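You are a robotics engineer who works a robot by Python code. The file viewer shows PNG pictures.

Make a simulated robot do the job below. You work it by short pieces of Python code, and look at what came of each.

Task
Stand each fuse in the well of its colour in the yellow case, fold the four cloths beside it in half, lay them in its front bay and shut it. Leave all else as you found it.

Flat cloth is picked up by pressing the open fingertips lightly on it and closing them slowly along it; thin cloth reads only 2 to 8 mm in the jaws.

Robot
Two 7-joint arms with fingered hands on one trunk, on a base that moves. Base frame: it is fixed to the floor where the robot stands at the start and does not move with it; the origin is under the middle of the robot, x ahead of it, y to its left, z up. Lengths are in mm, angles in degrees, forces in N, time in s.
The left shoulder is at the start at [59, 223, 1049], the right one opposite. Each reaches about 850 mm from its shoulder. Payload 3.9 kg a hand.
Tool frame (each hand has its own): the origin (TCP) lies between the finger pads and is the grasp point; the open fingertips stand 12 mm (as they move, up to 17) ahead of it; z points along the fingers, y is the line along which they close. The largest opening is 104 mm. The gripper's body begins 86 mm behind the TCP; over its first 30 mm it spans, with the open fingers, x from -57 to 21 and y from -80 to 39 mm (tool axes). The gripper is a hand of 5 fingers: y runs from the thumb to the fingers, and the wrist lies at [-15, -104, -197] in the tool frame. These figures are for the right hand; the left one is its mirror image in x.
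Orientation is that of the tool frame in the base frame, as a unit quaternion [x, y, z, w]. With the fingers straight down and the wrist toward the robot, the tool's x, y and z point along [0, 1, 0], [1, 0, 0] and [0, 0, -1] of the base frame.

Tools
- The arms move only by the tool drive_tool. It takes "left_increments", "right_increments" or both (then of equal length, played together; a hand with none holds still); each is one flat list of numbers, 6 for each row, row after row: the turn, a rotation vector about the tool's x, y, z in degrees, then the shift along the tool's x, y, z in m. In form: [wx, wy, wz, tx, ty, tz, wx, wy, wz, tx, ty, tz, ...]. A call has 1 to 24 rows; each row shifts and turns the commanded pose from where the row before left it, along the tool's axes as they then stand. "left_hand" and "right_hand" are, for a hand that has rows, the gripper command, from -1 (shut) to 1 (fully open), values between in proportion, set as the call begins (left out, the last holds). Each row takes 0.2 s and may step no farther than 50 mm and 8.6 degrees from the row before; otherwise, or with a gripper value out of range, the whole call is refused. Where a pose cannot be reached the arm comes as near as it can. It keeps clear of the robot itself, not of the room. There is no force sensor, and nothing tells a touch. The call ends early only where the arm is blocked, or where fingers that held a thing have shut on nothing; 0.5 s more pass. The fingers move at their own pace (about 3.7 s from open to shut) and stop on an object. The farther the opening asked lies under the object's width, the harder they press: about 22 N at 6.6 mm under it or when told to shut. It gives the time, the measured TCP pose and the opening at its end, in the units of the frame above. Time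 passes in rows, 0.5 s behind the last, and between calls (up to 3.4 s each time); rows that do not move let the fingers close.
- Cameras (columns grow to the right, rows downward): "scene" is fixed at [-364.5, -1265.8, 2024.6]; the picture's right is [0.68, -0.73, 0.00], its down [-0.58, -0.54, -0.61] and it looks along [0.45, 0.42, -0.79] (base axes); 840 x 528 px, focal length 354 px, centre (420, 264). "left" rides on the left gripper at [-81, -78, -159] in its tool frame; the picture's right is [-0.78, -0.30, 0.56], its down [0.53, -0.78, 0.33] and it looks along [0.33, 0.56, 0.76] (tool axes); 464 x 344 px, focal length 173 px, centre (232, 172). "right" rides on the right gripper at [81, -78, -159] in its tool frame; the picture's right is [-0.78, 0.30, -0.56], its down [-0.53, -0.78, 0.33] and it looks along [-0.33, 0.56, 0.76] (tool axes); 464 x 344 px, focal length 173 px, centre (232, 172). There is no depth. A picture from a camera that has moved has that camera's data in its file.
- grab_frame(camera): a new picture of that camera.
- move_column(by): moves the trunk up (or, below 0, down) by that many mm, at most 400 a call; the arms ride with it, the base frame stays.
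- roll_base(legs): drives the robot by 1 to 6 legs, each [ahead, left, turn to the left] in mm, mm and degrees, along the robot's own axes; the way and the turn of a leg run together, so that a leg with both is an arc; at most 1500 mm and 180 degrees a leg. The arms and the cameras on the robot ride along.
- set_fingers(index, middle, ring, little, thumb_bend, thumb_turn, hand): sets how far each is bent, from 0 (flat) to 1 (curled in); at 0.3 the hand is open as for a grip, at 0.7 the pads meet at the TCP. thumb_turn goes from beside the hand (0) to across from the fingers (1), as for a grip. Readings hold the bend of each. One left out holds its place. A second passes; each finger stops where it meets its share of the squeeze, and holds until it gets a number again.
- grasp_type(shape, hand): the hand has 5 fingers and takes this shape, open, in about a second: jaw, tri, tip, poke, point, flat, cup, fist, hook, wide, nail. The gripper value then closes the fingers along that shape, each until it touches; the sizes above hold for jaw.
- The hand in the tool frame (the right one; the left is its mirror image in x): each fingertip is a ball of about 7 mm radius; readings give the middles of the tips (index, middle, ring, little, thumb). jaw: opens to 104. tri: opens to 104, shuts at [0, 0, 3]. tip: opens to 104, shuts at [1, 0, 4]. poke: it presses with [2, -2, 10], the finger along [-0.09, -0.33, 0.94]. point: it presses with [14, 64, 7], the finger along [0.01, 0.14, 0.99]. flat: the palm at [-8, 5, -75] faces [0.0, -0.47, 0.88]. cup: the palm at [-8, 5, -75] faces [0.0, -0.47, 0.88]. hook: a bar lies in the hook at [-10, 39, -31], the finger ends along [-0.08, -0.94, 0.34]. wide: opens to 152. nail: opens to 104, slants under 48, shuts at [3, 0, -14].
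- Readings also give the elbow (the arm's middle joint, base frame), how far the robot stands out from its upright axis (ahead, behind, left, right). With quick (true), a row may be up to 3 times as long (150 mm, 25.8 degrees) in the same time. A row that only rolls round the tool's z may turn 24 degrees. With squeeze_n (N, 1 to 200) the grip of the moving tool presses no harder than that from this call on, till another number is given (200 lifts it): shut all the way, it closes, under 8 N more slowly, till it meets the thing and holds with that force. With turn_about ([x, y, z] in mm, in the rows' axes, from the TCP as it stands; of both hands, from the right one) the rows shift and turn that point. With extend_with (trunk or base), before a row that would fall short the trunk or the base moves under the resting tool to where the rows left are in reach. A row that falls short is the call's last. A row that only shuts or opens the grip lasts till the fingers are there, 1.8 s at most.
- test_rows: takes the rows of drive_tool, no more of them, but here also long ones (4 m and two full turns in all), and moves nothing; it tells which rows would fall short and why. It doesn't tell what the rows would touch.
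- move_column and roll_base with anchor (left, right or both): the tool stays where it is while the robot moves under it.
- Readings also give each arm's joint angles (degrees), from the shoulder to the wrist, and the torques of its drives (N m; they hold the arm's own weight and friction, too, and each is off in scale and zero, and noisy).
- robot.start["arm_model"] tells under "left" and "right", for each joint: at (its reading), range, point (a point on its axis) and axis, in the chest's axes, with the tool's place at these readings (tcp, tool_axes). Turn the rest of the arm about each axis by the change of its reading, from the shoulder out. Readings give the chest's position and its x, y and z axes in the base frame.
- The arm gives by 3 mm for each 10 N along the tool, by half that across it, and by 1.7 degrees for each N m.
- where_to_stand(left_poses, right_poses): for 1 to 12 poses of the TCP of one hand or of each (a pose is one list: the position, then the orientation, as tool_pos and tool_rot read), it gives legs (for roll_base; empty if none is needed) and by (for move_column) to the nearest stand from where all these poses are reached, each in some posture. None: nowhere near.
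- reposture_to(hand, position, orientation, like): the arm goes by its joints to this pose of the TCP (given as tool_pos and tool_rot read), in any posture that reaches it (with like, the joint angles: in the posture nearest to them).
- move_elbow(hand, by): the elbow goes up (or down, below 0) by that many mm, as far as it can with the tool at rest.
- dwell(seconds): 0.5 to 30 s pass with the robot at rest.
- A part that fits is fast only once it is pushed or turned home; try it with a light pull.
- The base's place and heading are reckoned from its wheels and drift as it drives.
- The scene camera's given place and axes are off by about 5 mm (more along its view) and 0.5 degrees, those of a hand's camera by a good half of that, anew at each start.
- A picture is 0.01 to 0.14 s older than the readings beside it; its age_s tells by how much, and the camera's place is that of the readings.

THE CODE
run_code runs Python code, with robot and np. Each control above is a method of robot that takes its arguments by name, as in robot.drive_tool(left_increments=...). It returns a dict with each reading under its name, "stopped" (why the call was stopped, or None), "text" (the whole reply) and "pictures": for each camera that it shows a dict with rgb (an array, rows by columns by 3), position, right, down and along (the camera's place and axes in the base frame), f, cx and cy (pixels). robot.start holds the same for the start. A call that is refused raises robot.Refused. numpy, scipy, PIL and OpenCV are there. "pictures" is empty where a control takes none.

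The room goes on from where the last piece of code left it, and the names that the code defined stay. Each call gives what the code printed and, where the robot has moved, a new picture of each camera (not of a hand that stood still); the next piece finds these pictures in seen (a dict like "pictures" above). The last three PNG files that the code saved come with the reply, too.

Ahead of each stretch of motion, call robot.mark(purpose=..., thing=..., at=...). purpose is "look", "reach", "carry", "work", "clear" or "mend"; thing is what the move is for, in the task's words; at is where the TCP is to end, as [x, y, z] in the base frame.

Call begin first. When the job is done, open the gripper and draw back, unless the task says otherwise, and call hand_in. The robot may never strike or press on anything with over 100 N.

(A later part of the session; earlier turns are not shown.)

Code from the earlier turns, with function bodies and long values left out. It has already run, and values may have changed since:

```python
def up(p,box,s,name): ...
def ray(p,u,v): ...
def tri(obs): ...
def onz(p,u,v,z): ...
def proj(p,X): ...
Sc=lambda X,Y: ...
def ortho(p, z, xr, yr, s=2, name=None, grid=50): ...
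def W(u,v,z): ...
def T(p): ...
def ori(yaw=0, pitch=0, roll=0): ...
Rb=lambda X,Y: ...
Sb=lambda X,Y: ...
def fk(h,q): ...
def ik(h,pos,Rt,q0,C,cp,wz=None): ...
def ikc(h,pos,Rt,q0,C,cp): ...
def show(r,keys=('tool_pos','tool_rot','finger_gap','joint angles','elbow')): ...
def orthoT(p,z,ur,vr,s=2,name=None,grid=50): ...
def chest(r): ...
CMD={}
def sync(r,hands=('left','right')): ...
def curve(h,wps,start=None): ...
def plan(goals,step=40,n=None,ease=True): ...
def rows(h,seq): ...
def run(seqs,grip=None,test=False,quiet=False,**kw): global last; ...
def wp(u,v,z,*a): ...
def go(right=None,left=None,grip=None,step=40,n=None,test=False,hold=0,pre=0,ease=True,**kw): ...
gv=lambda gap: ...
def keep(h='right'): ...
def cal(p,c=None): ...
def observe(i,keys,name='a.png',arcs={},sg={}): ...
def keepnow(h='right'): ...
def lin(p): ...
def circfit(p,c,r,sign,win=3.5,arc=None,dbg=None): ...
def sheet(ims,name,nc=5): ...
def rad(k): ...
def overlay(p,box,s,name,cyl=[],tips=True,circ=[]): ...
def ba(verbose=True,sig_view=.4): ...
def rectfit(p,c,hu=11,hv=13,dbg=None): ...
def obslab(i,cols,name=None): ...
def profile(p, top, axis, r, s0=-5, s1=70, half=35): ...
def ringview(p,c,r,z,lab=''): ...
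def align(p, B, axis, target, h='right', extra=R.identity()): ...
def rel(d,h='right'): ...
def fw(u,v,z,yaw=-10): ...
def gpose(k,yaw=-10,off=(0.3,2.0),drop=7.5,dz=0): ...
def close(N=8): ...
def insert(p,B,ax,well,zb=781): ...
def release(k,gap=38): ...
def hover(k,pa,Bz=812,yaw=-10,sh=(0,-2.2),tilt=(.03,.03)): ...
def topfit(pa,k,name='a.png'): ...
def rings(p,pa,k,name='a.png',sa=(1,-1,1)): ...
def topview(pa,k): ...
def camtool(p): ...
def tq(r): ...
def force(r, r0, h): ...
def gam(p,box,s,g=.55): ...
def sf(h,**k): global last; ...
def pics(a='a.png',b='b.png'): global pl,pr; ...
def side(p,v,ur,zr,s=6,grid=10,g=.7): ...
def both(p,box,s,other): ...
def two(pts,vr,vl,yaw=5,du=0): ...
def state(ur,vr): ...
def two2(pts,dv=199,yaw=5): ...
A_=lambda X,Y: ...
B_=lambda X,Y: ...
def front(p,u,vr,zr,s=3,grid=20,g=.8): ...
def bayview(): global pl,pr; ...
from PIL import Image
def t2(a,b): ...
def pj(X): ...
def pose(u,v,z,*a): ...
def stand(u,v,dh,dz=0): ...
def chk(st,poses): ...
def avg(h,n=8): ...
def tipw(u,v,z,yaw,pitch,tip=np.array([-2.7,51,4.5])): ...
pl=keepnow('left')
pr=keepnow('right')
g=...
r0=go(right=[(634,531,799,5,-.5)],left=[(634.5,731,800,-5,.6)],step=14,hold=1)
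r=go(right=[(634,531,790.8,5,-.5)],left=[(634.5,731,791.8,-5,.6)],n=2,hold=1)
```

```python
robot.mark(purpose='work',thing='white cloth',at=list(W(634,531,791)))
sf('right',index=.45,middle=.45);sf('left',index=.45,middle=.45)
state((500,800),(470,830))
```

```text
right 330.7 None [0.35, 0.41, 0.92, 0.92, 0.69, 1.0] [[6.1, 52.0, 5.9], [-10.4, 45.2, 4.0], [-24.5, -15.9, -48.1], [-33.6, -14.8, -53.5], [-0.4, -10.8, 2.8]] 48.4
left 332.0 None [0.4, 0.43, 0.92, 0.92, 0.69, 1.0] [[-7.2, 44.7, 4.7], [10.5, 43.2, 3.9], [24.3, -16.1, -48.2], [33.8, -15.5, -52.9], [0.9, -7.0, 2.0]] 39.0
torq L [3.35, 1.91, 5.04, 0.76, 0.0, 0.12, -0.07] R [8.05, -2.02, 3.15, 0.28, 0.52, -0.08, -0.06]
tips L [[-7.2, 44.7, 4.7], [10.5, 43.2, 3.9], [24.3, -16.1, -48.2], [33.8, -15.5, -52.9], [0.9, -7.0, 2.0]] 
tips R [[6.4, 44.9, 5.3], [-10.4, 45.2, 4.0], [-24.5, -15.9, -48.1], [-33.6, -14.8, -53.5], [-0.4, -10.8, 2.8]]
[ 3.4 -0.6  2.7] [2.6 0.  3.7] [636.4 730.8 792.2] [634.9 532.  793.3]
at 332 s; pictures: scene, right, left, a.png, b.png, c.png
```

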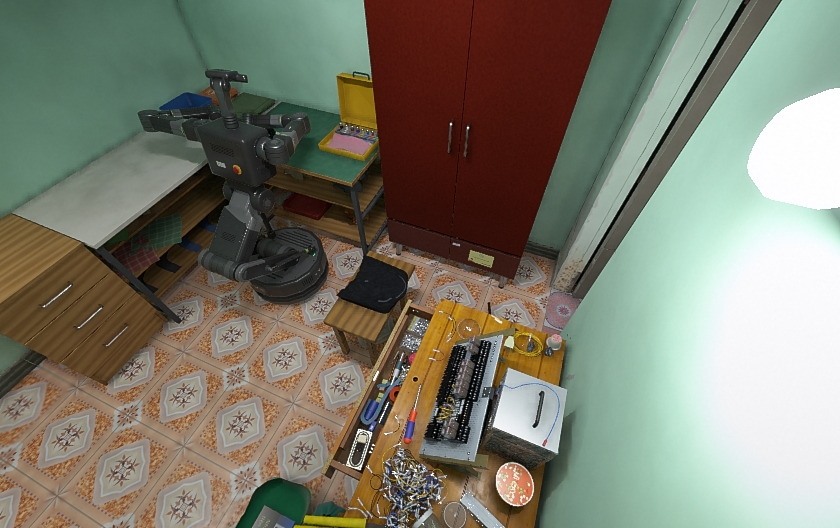

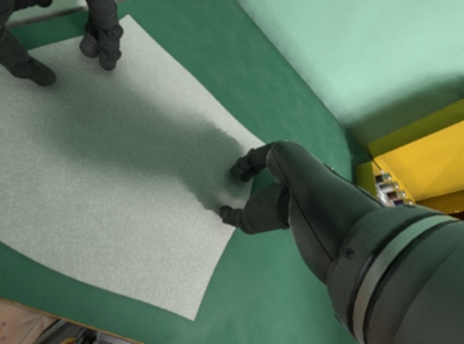

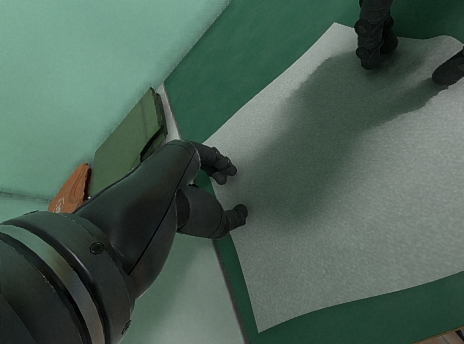

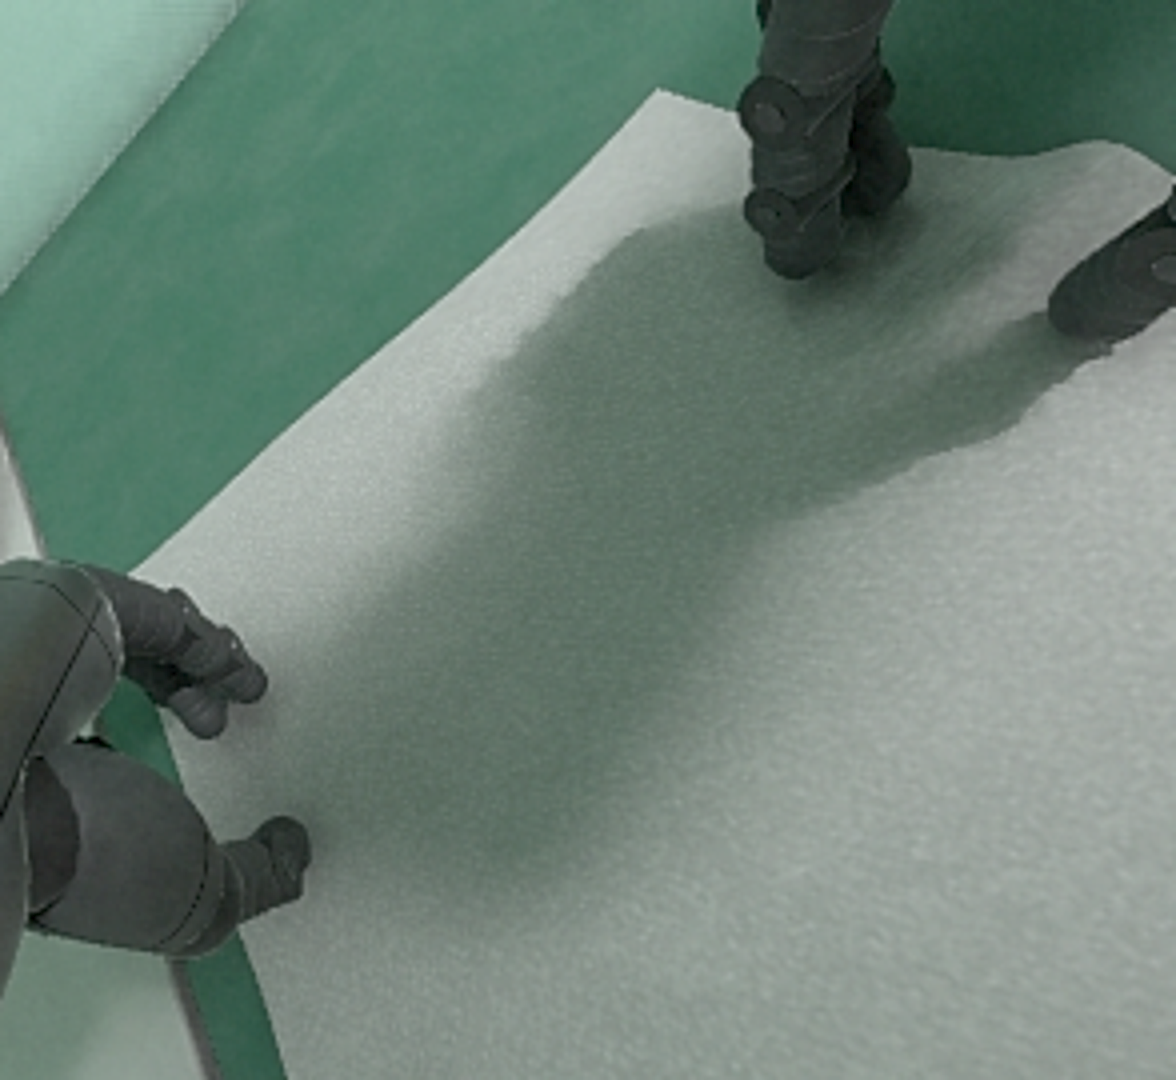

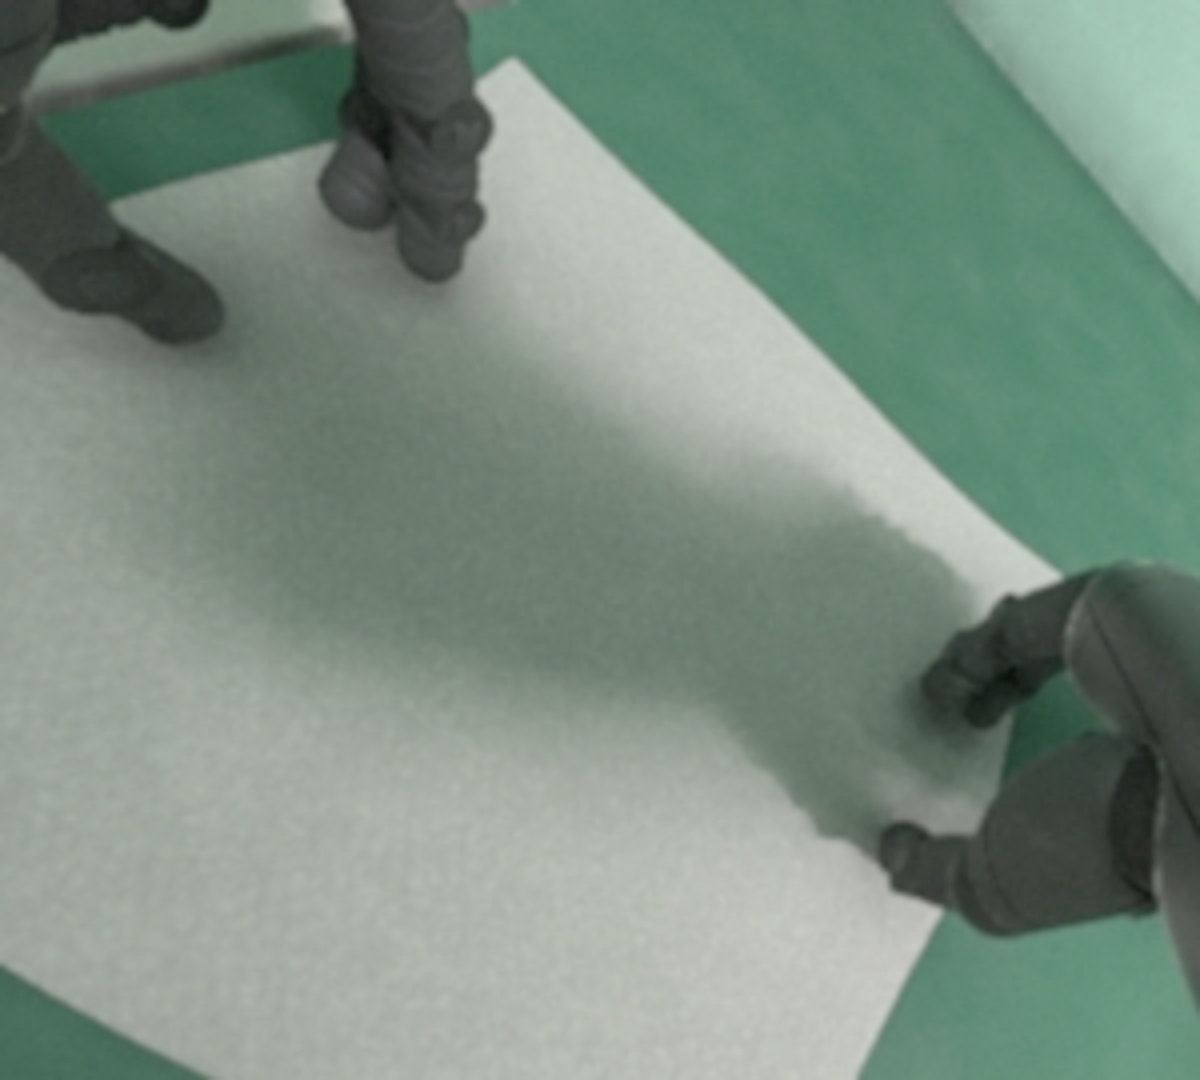

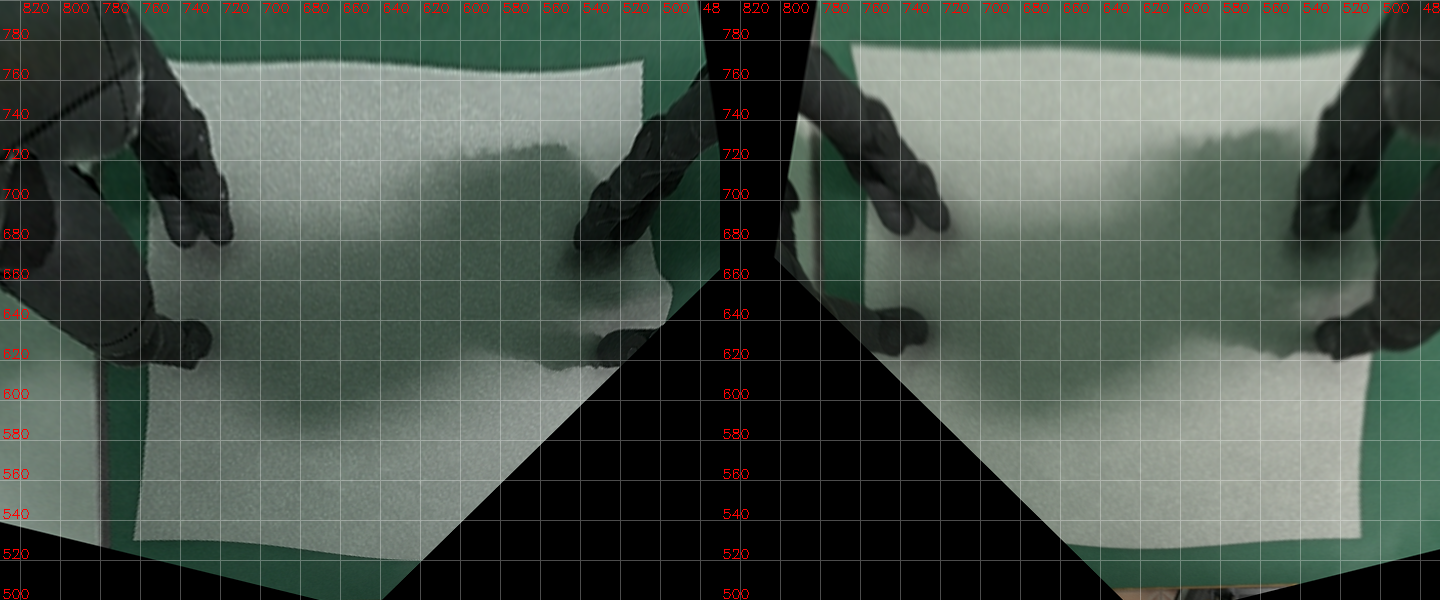

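```python
sf('right',index=.56,middle=.55);sf('left',index=.56,middle=.55)
state((500,800),(470,830))
```

```text
right 333.2 None [0.55, 0.52, 0.92, 0.92, 0.68, 1.0] [[5.7, 25.7, 4.6], [-11.1, 29.6, 3.4], [-24.5, -15.9, -48.1], [-33.6, -14.8, -53.5], [0.1, -9.7, 3.1]] 22.3
left 334.2 None [0.56, 0.52, 0.92, 0.92, 0.68, 1.0] [[-6.7, 25.5, 4.9], [11.2, 29.7, 3.4], [24.3, -16.1, -48.2], [33.8, -15.5, -52.9], [0.1, -8.8, 2.2]] 21.0
torq L [2.9, 1.96, 4.54, 0.54, 0.02, -0.19, -0.1] R [7.54, -2.06, 3.07, 0.67, 1.09, 0.06, -0.1]
tips L [[-6.7, 25.5, 4.9], [11.2, 29.7, 3.4], [24.3, -16.1, -48.2], [33.8, -15.5, -52.9], [0.1, -8.8, 2.2]] 
tips R [[6.4, 25.2, 4.0], [-11.1, 29.6, 3.4], [-24.5, -15.9, -48.1], [-33.6, -14.8, -53.5], [0.1, -9.7, 3.1]]
[ 3.4 -0.9  4.1] [4.2 1.5 3.7] [637.1 730.6 792.6] [635.8 532.2 793.4]
at 334 s; pictures: scene, right, left, a.png, b.png, c.png
```

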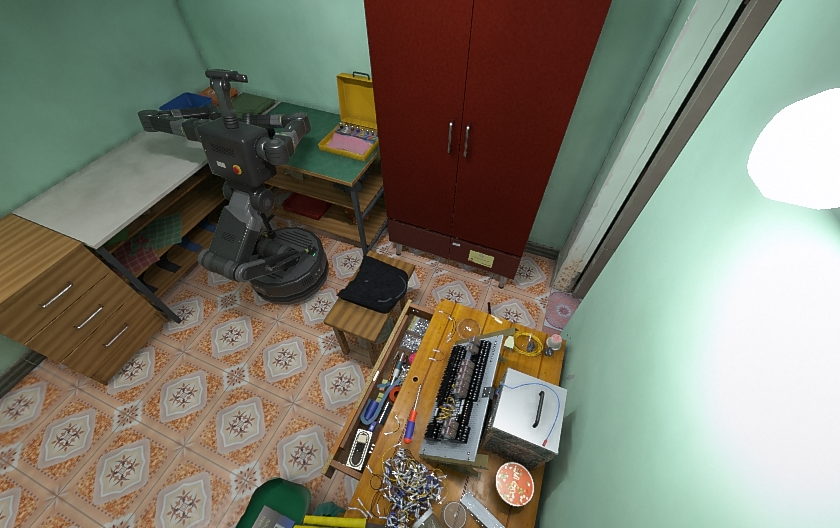

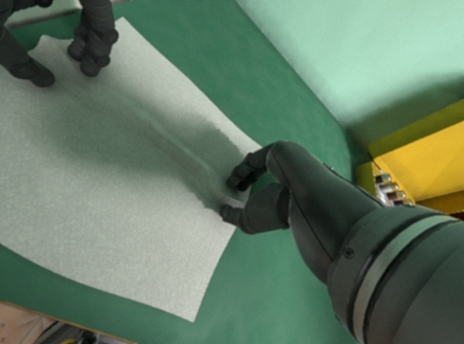

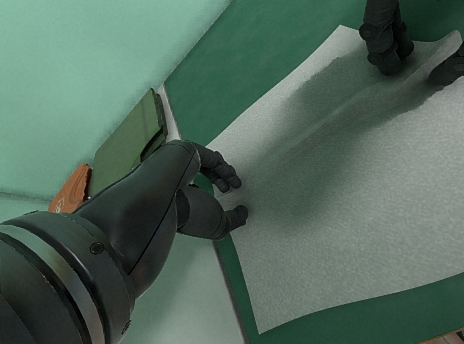

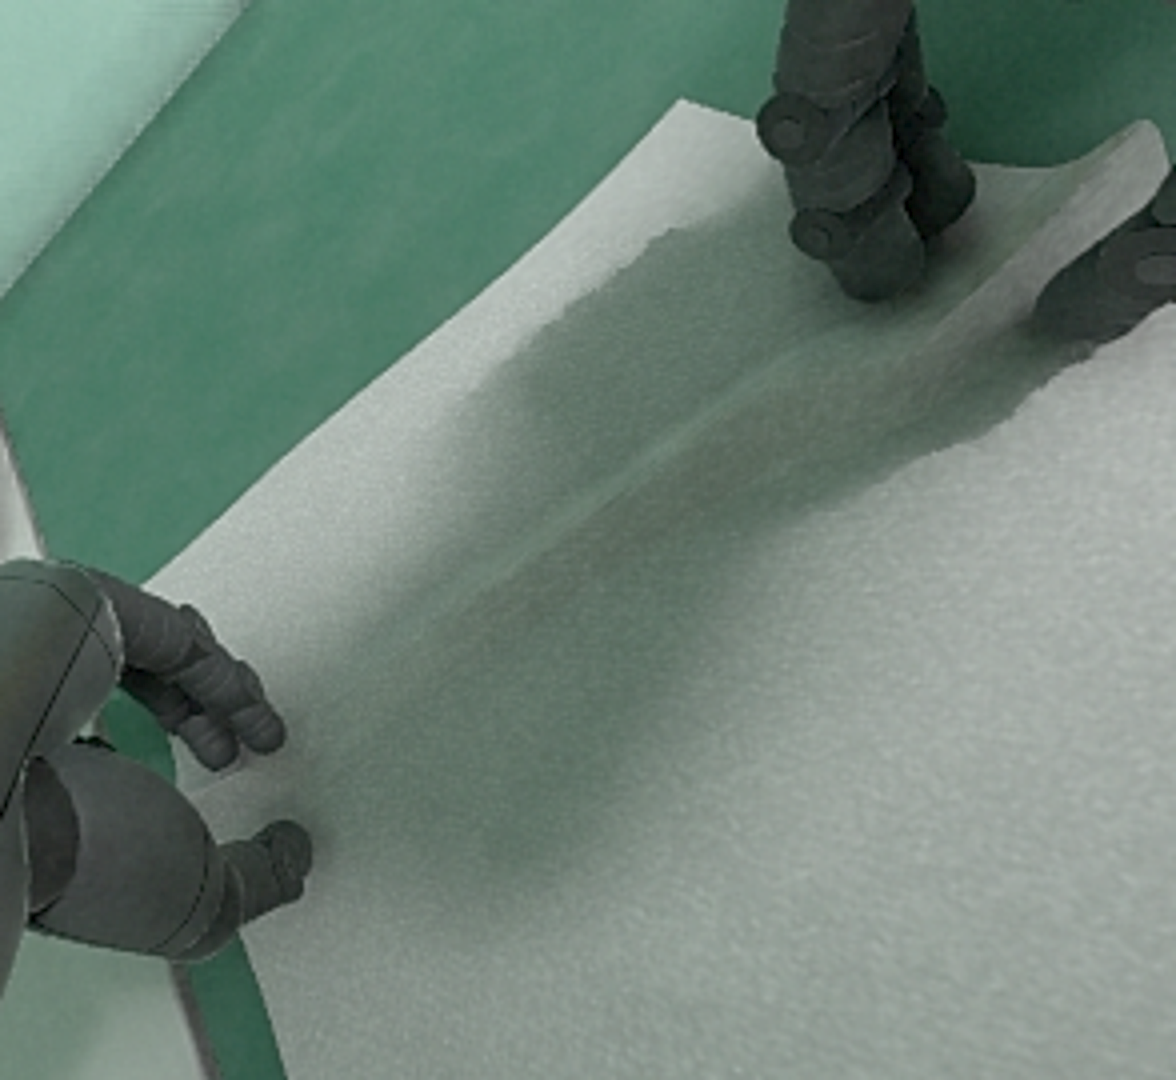

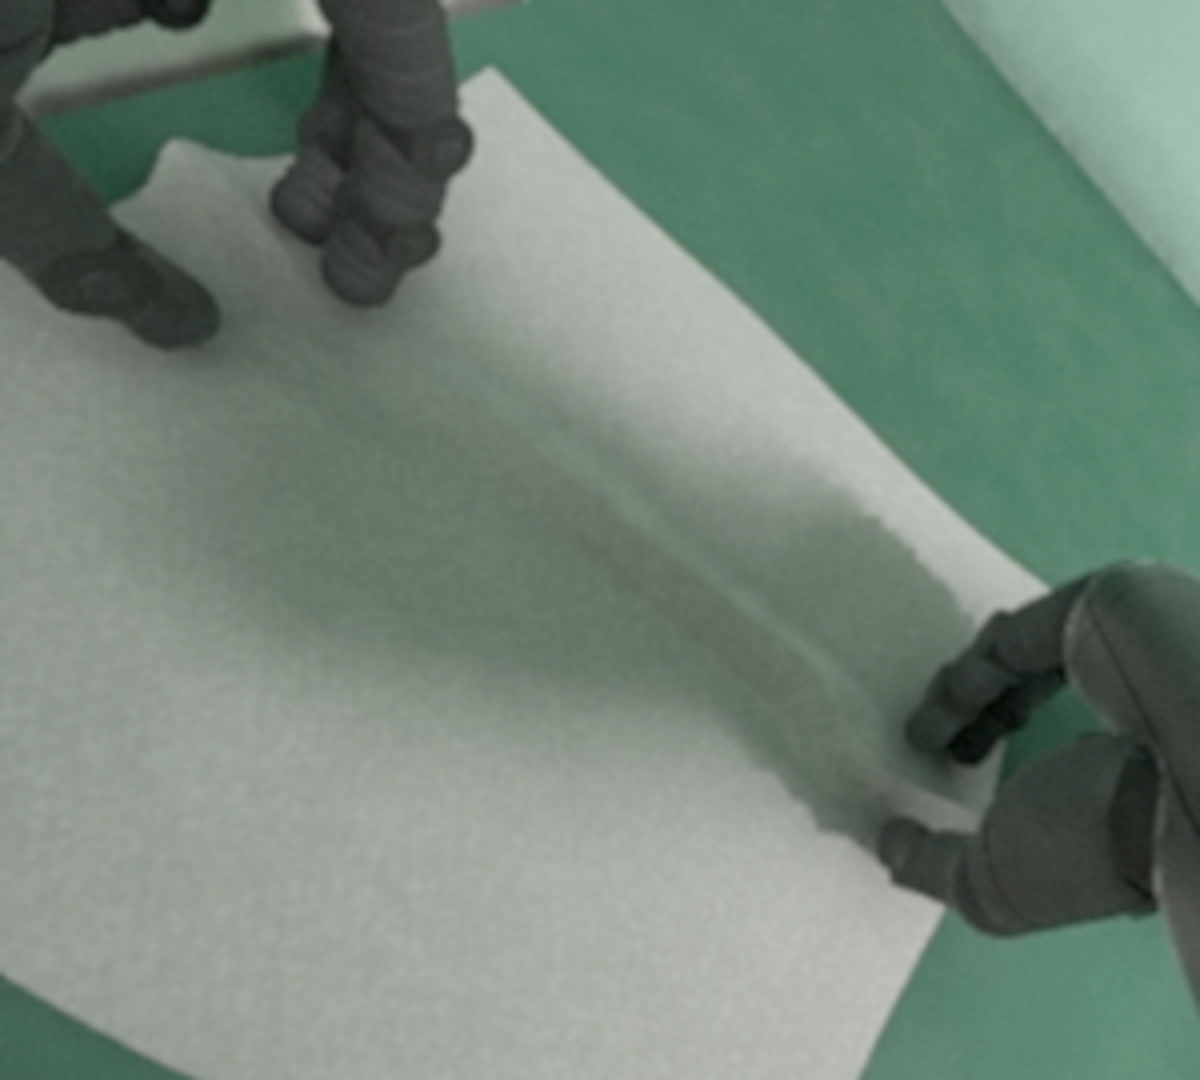

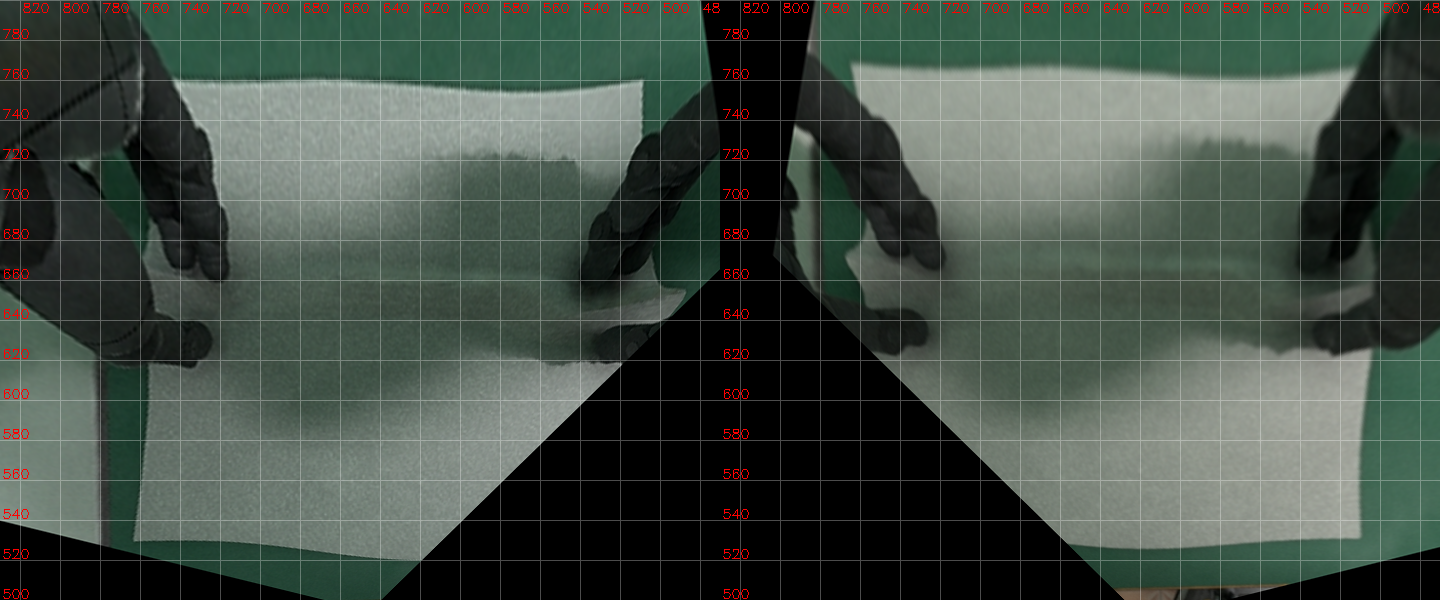

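```python
sf('right',index=.61,middle=.63);sf('left',index=.61,middle=.63)
state((500,800),(470,830))
```

```text
right 335.5 None [0.61, 0.58, 0.92, 0.92, 0.68, 1.0] [[5.8, 19.2, 4.3], [-11.2, 22.5, 5.2], [-24.5, -15.9, -48.1], [-33.6, -14.8, -53.5], [0.1, -9.7, 3.1]] 14.8
left 336.5 None [0.6, 0.57, 0.92, 0.92, 0.67, 1.0] [[-6.7, 19.3, 4.7], [11.1, 21.9, 5.9], [24.3, -16.1, -48.2], [33.8, -15.5, -52.9], [0.6, -10.0, 3.3]] 14.8
torq L [2.03, 2.22, 3.71, 0.31, 0.17, -0.62, -0.11] R [7.53, -2.13, 2.9, 0.84, 1.47, 0.09, -0.17]
tips L [[-6.7, 19.3, 4.7], [11.1, 21.9, 5.9], [24.3, -16.1, -48.2], [33.8, -15.5, -52.9], [0.6, -10.0, 3.3]] 
tips R [[5.8, 19.2, 4.3], [-10.7, 21.3, 4.8], [-24.5, -15.9, -48.1], [-33.6, -14.8, -53.5], [0.1, -9.7, 3.1]]
[ 4.2 -1.5  6.1] [5.  2.3 3.6] [637.7 730.2 793.4] [636.5 532.1 793.8]
at 337 s; pictures: scene, right, left, a.png, b.png, c.png
```

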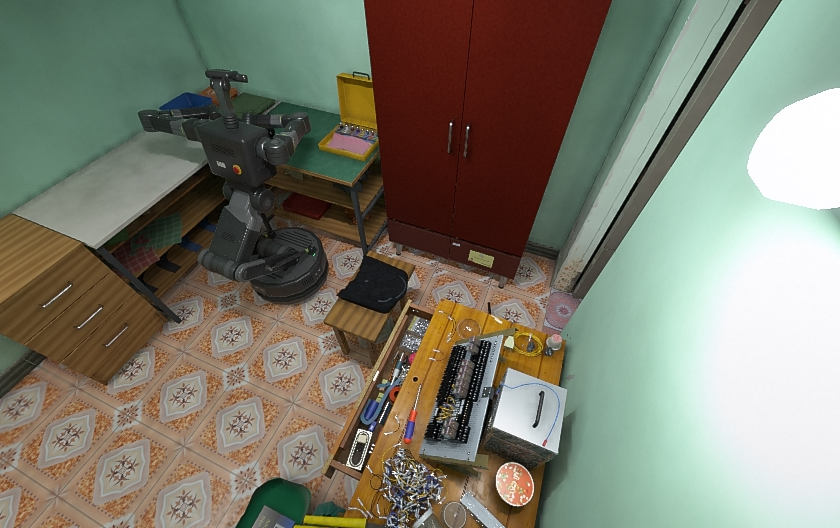

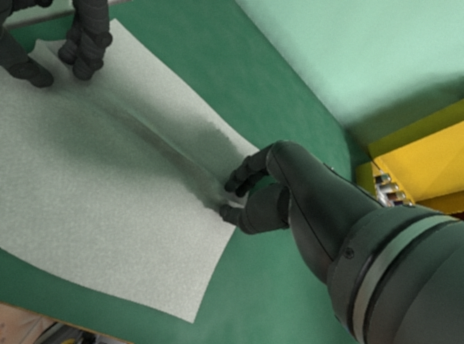

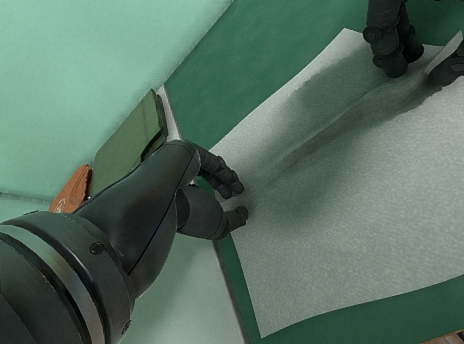

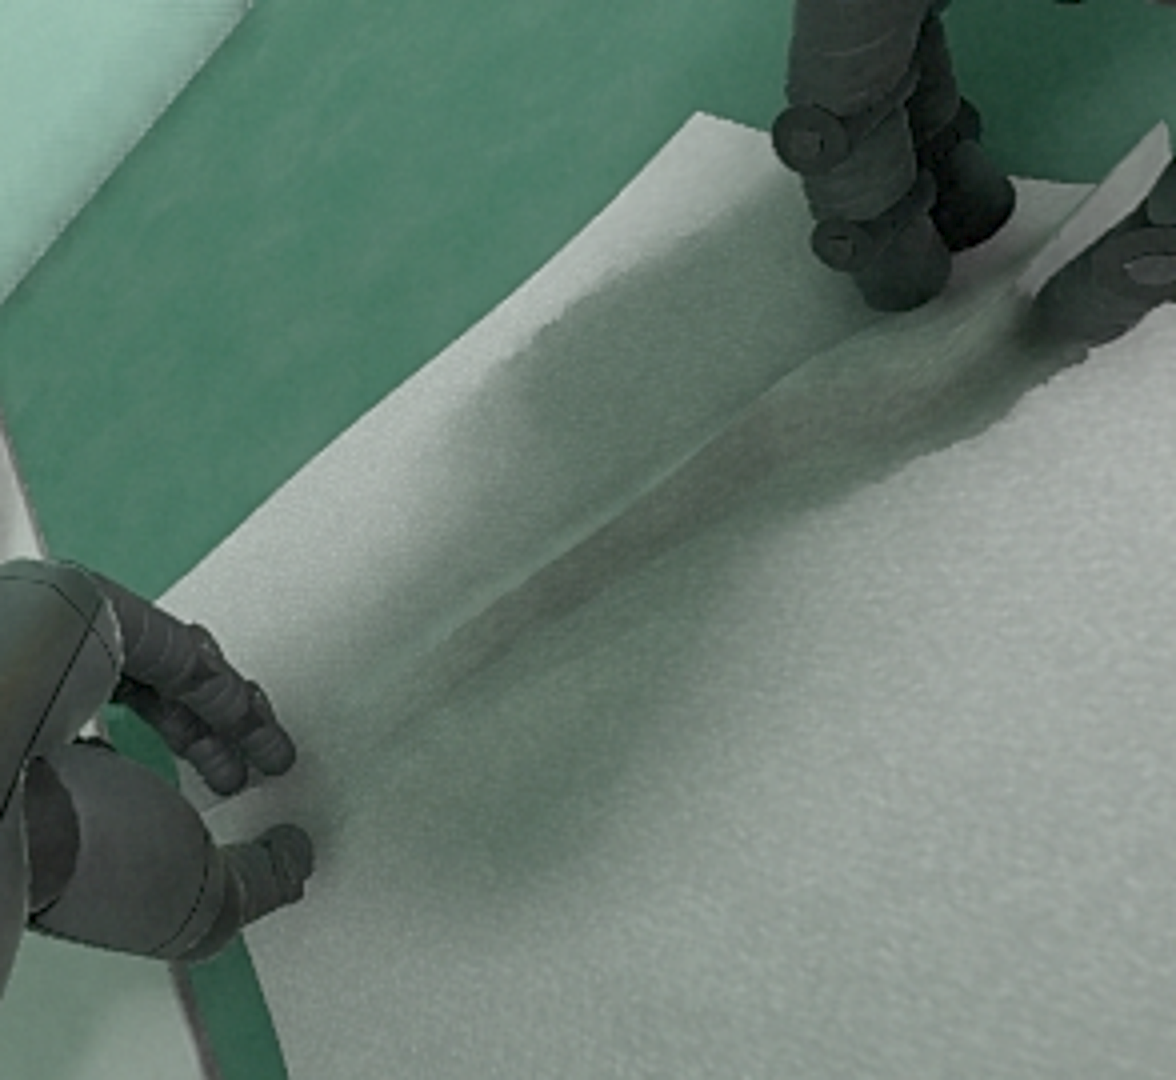

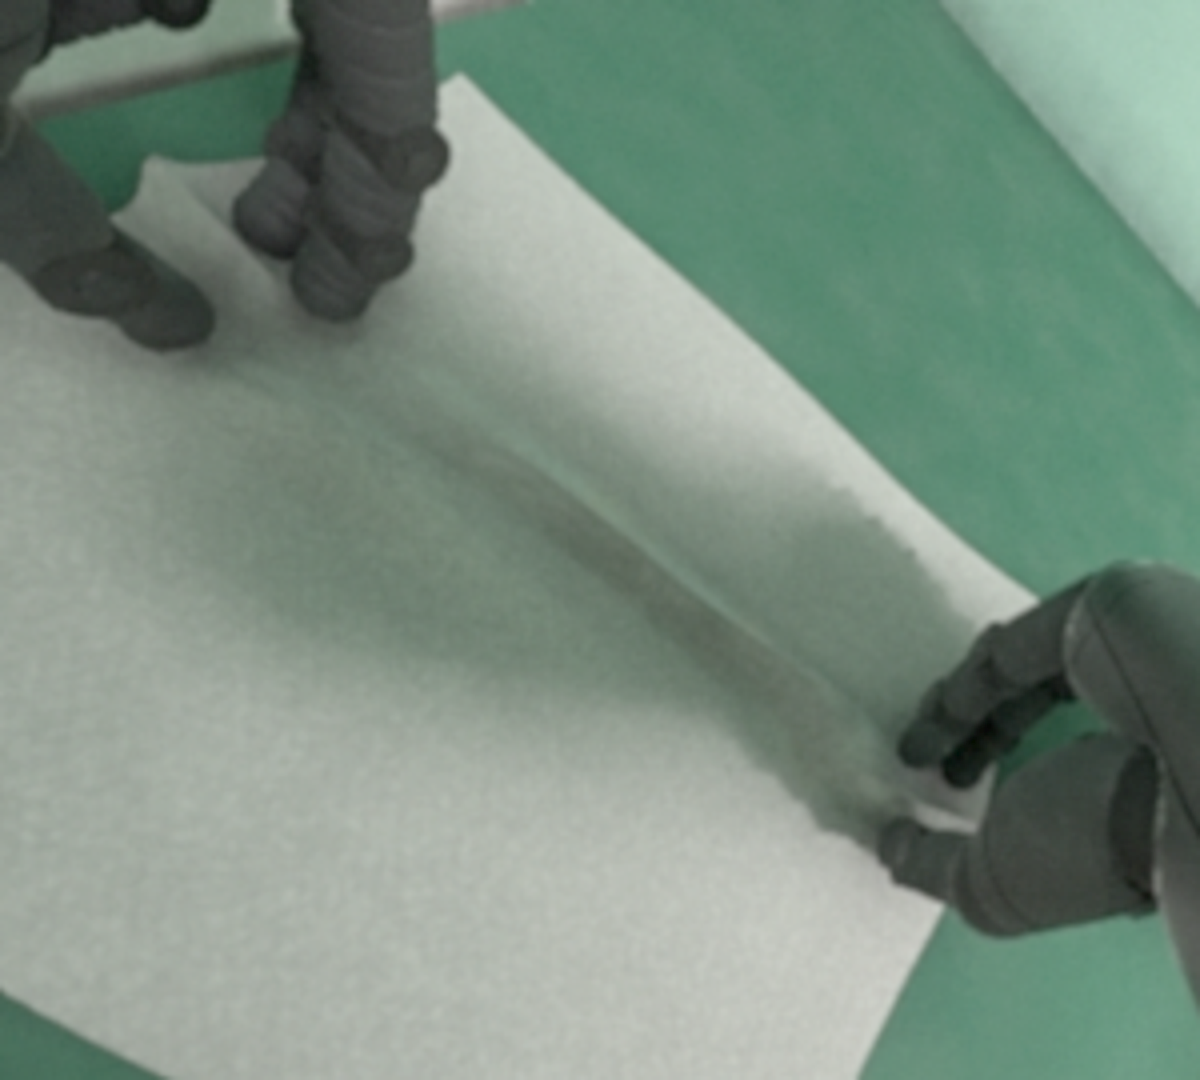

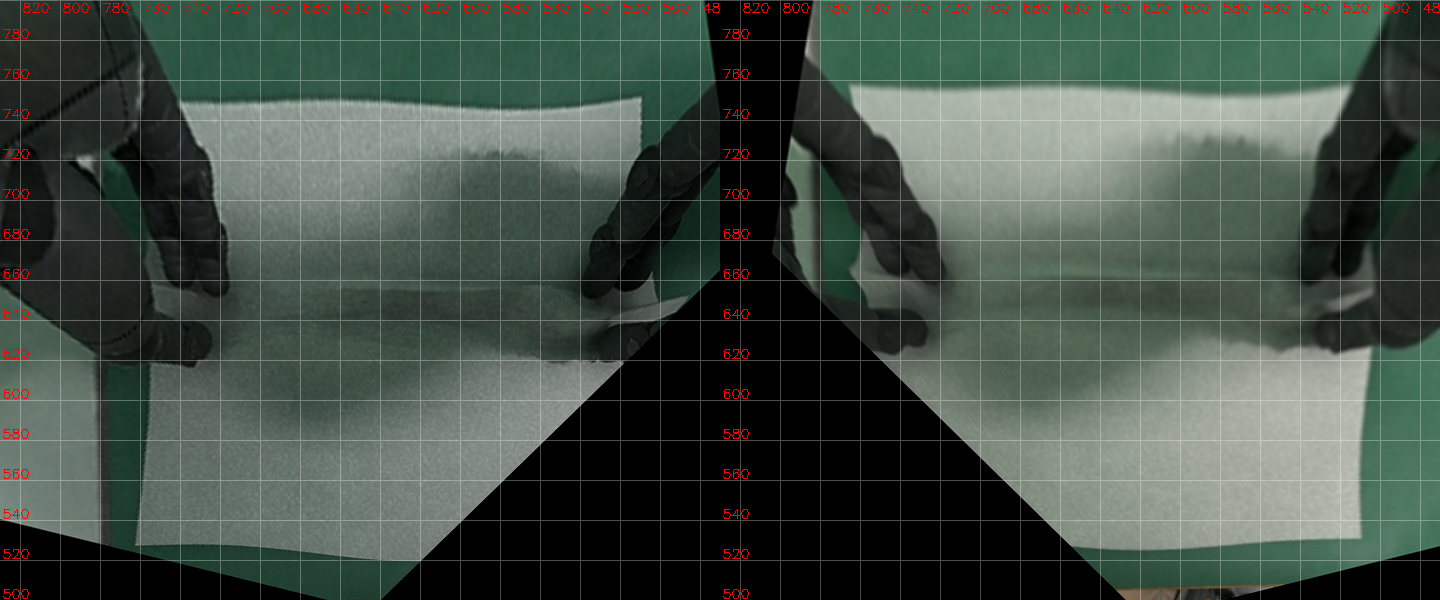

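```python
L=cal(pl);Rr=cal(pr)
for z in (780,790,795,800,805):
    print(z,'left-edge apex (R cam)',T(onz(Rr,153/4,156/4,z-4)).round(0) if True else '', 'right-edge apex (L cam)',T(onz(L,170+1163/4,122/4,z)).round(0))
for nm,px in dict(nearfoot=(115,215),farfoot=(200,165)).items(): print(nm,T(onz(Rr,px[0]/4,px[1]/4,776)).round(0))
print('R farfoot',T(onz(L,170+1092/4,184/4,780)).round(0))
Image.fromarray(gam(pr,(0,10,120,110),9,.8)).save('a.png');Image.fromarray(gam(pl,(370,10,464,110),9,.8)).save('b.png')
```

```text
780 left-edge apex (R cam) [666. 765. 776.] right-edge apex (L cam) [652. 486. 780.]
790 left-edge apex (R cam) [659. 756. 786.] right-edge apex (L cam) [646. 496. 790.]
795 left-edge apex (R cam) [656. 752. 791.] right-edge apex (L cam) [643. 501. 795.]
800 left-edge apex (R cam) [653. 747. 796.] right-edge apex (L cam) [640. 506. 800.]
805 left-edge apex (R cam) [649. 743. 801.] right-edge apex (L cam) [637. 511. 805.]
nearfoot [648. 756. 776.]
farfoot [672. 761. 776.]
R farfoot [650. 501. 780.]
at 337 s; pictures: a.png, b.png
```

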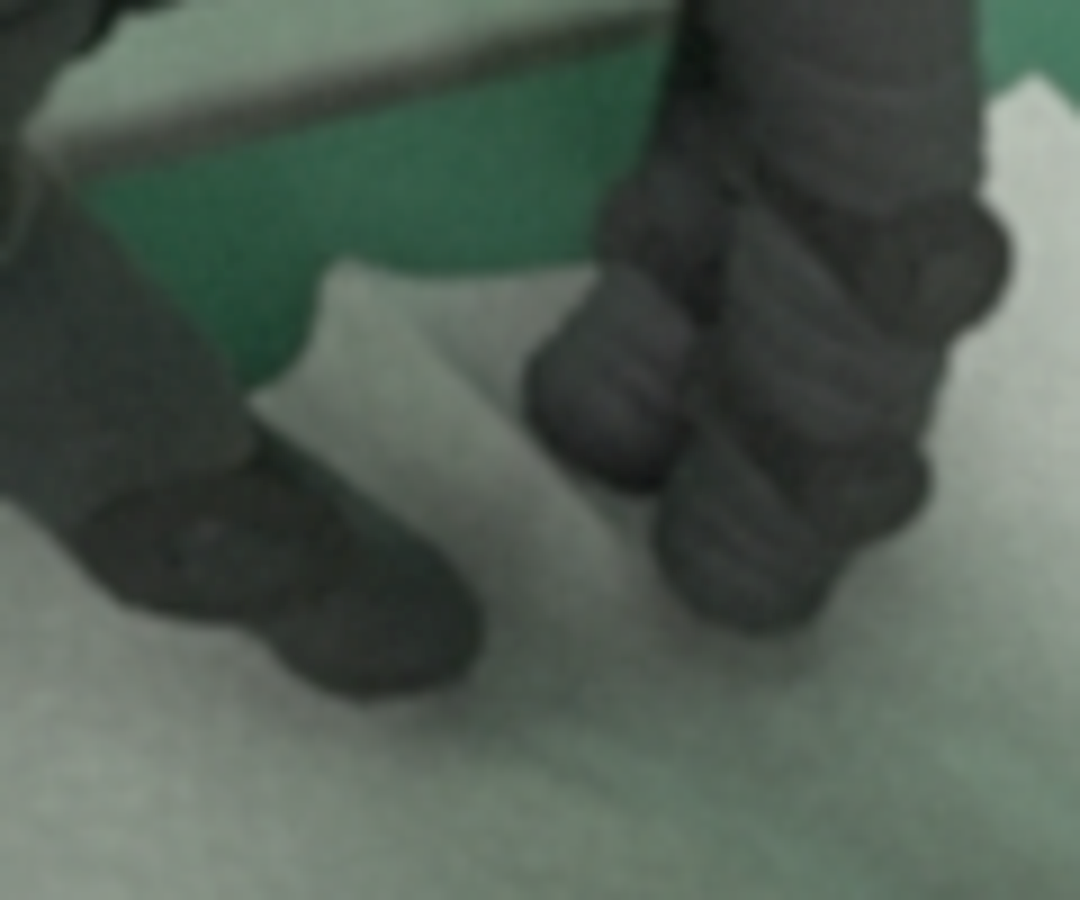

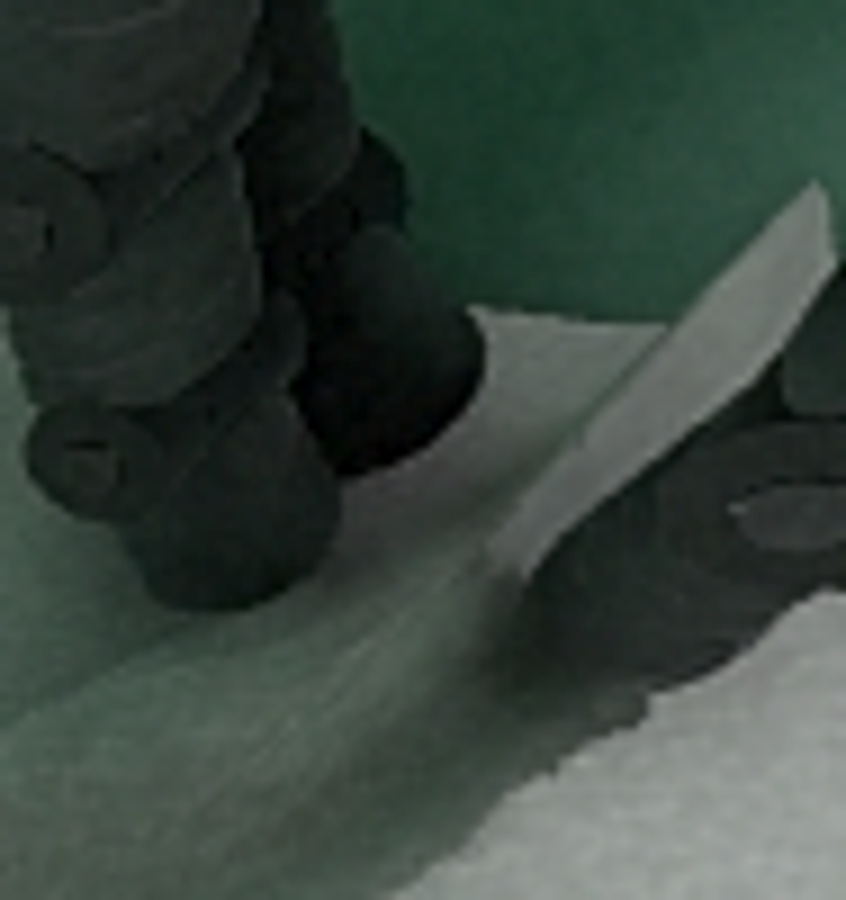

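```python
sf('left',index=.655,middle=.68);sf('right',index=.655,middle=.68)
state((500,800),(470,830))
Image.fromarray(gam(pr,(0,10,120,110),9,.8)).save('a.png');Image.fromarray(gam(pl,(370,10,464,110),9,.8)).save('b.png')
```

```text
left 337.5 None [0.65, 0.62, 0.92, 0.92, 0.67, 1.0] [[-5.7, 14.1, 4.0], [10.0, 16.2, 4.5], [24.3, -16.1, -48.2], [33.8, -15.5, -52.9], [0.4, -9.9, 3.4]] 10.8
right 338.7 None [0.65, 0.64, 0.92, 0.92, 0.68, 1.0] [[5.7, 13.5, 4.3], [-10.3, 14.3, 5.0], [-24.5, -15.9, -48.1], [-33.6, -14.8, -53.5], [-0.1, -10.6, 3.1]] 10.0
torq L [1.71, 2.77, 3.18, 0.28, 0.1, -0.92, -0.16] R [7.05, -2.04, 2.98, 0.79, 1.43, 0.08, -0.16]
tips L [[-5.7, 14.1, 4.0], [11.0, 14.8, 5.5], [24.3, -16.1, -48.2], [33.8, -15.5, -52.9], [0.4, -9.9, 3.4]] 
tips R [[5.7, 13.5, 4.3], [-10.3, 14.3, 5.0], [-24.5, -15.9, -48.1], [-33.6, -14.8, -53.5], [-0.1, -10.6, 3.1]]
[ 5.8 -2.2  6.2] [4.8 2.  4.3] [637.8 729.8 794. ] [636.4 532.2 793.8]
at 339 s; pictures: scene, right, left, c.png, a.png, b.png
```

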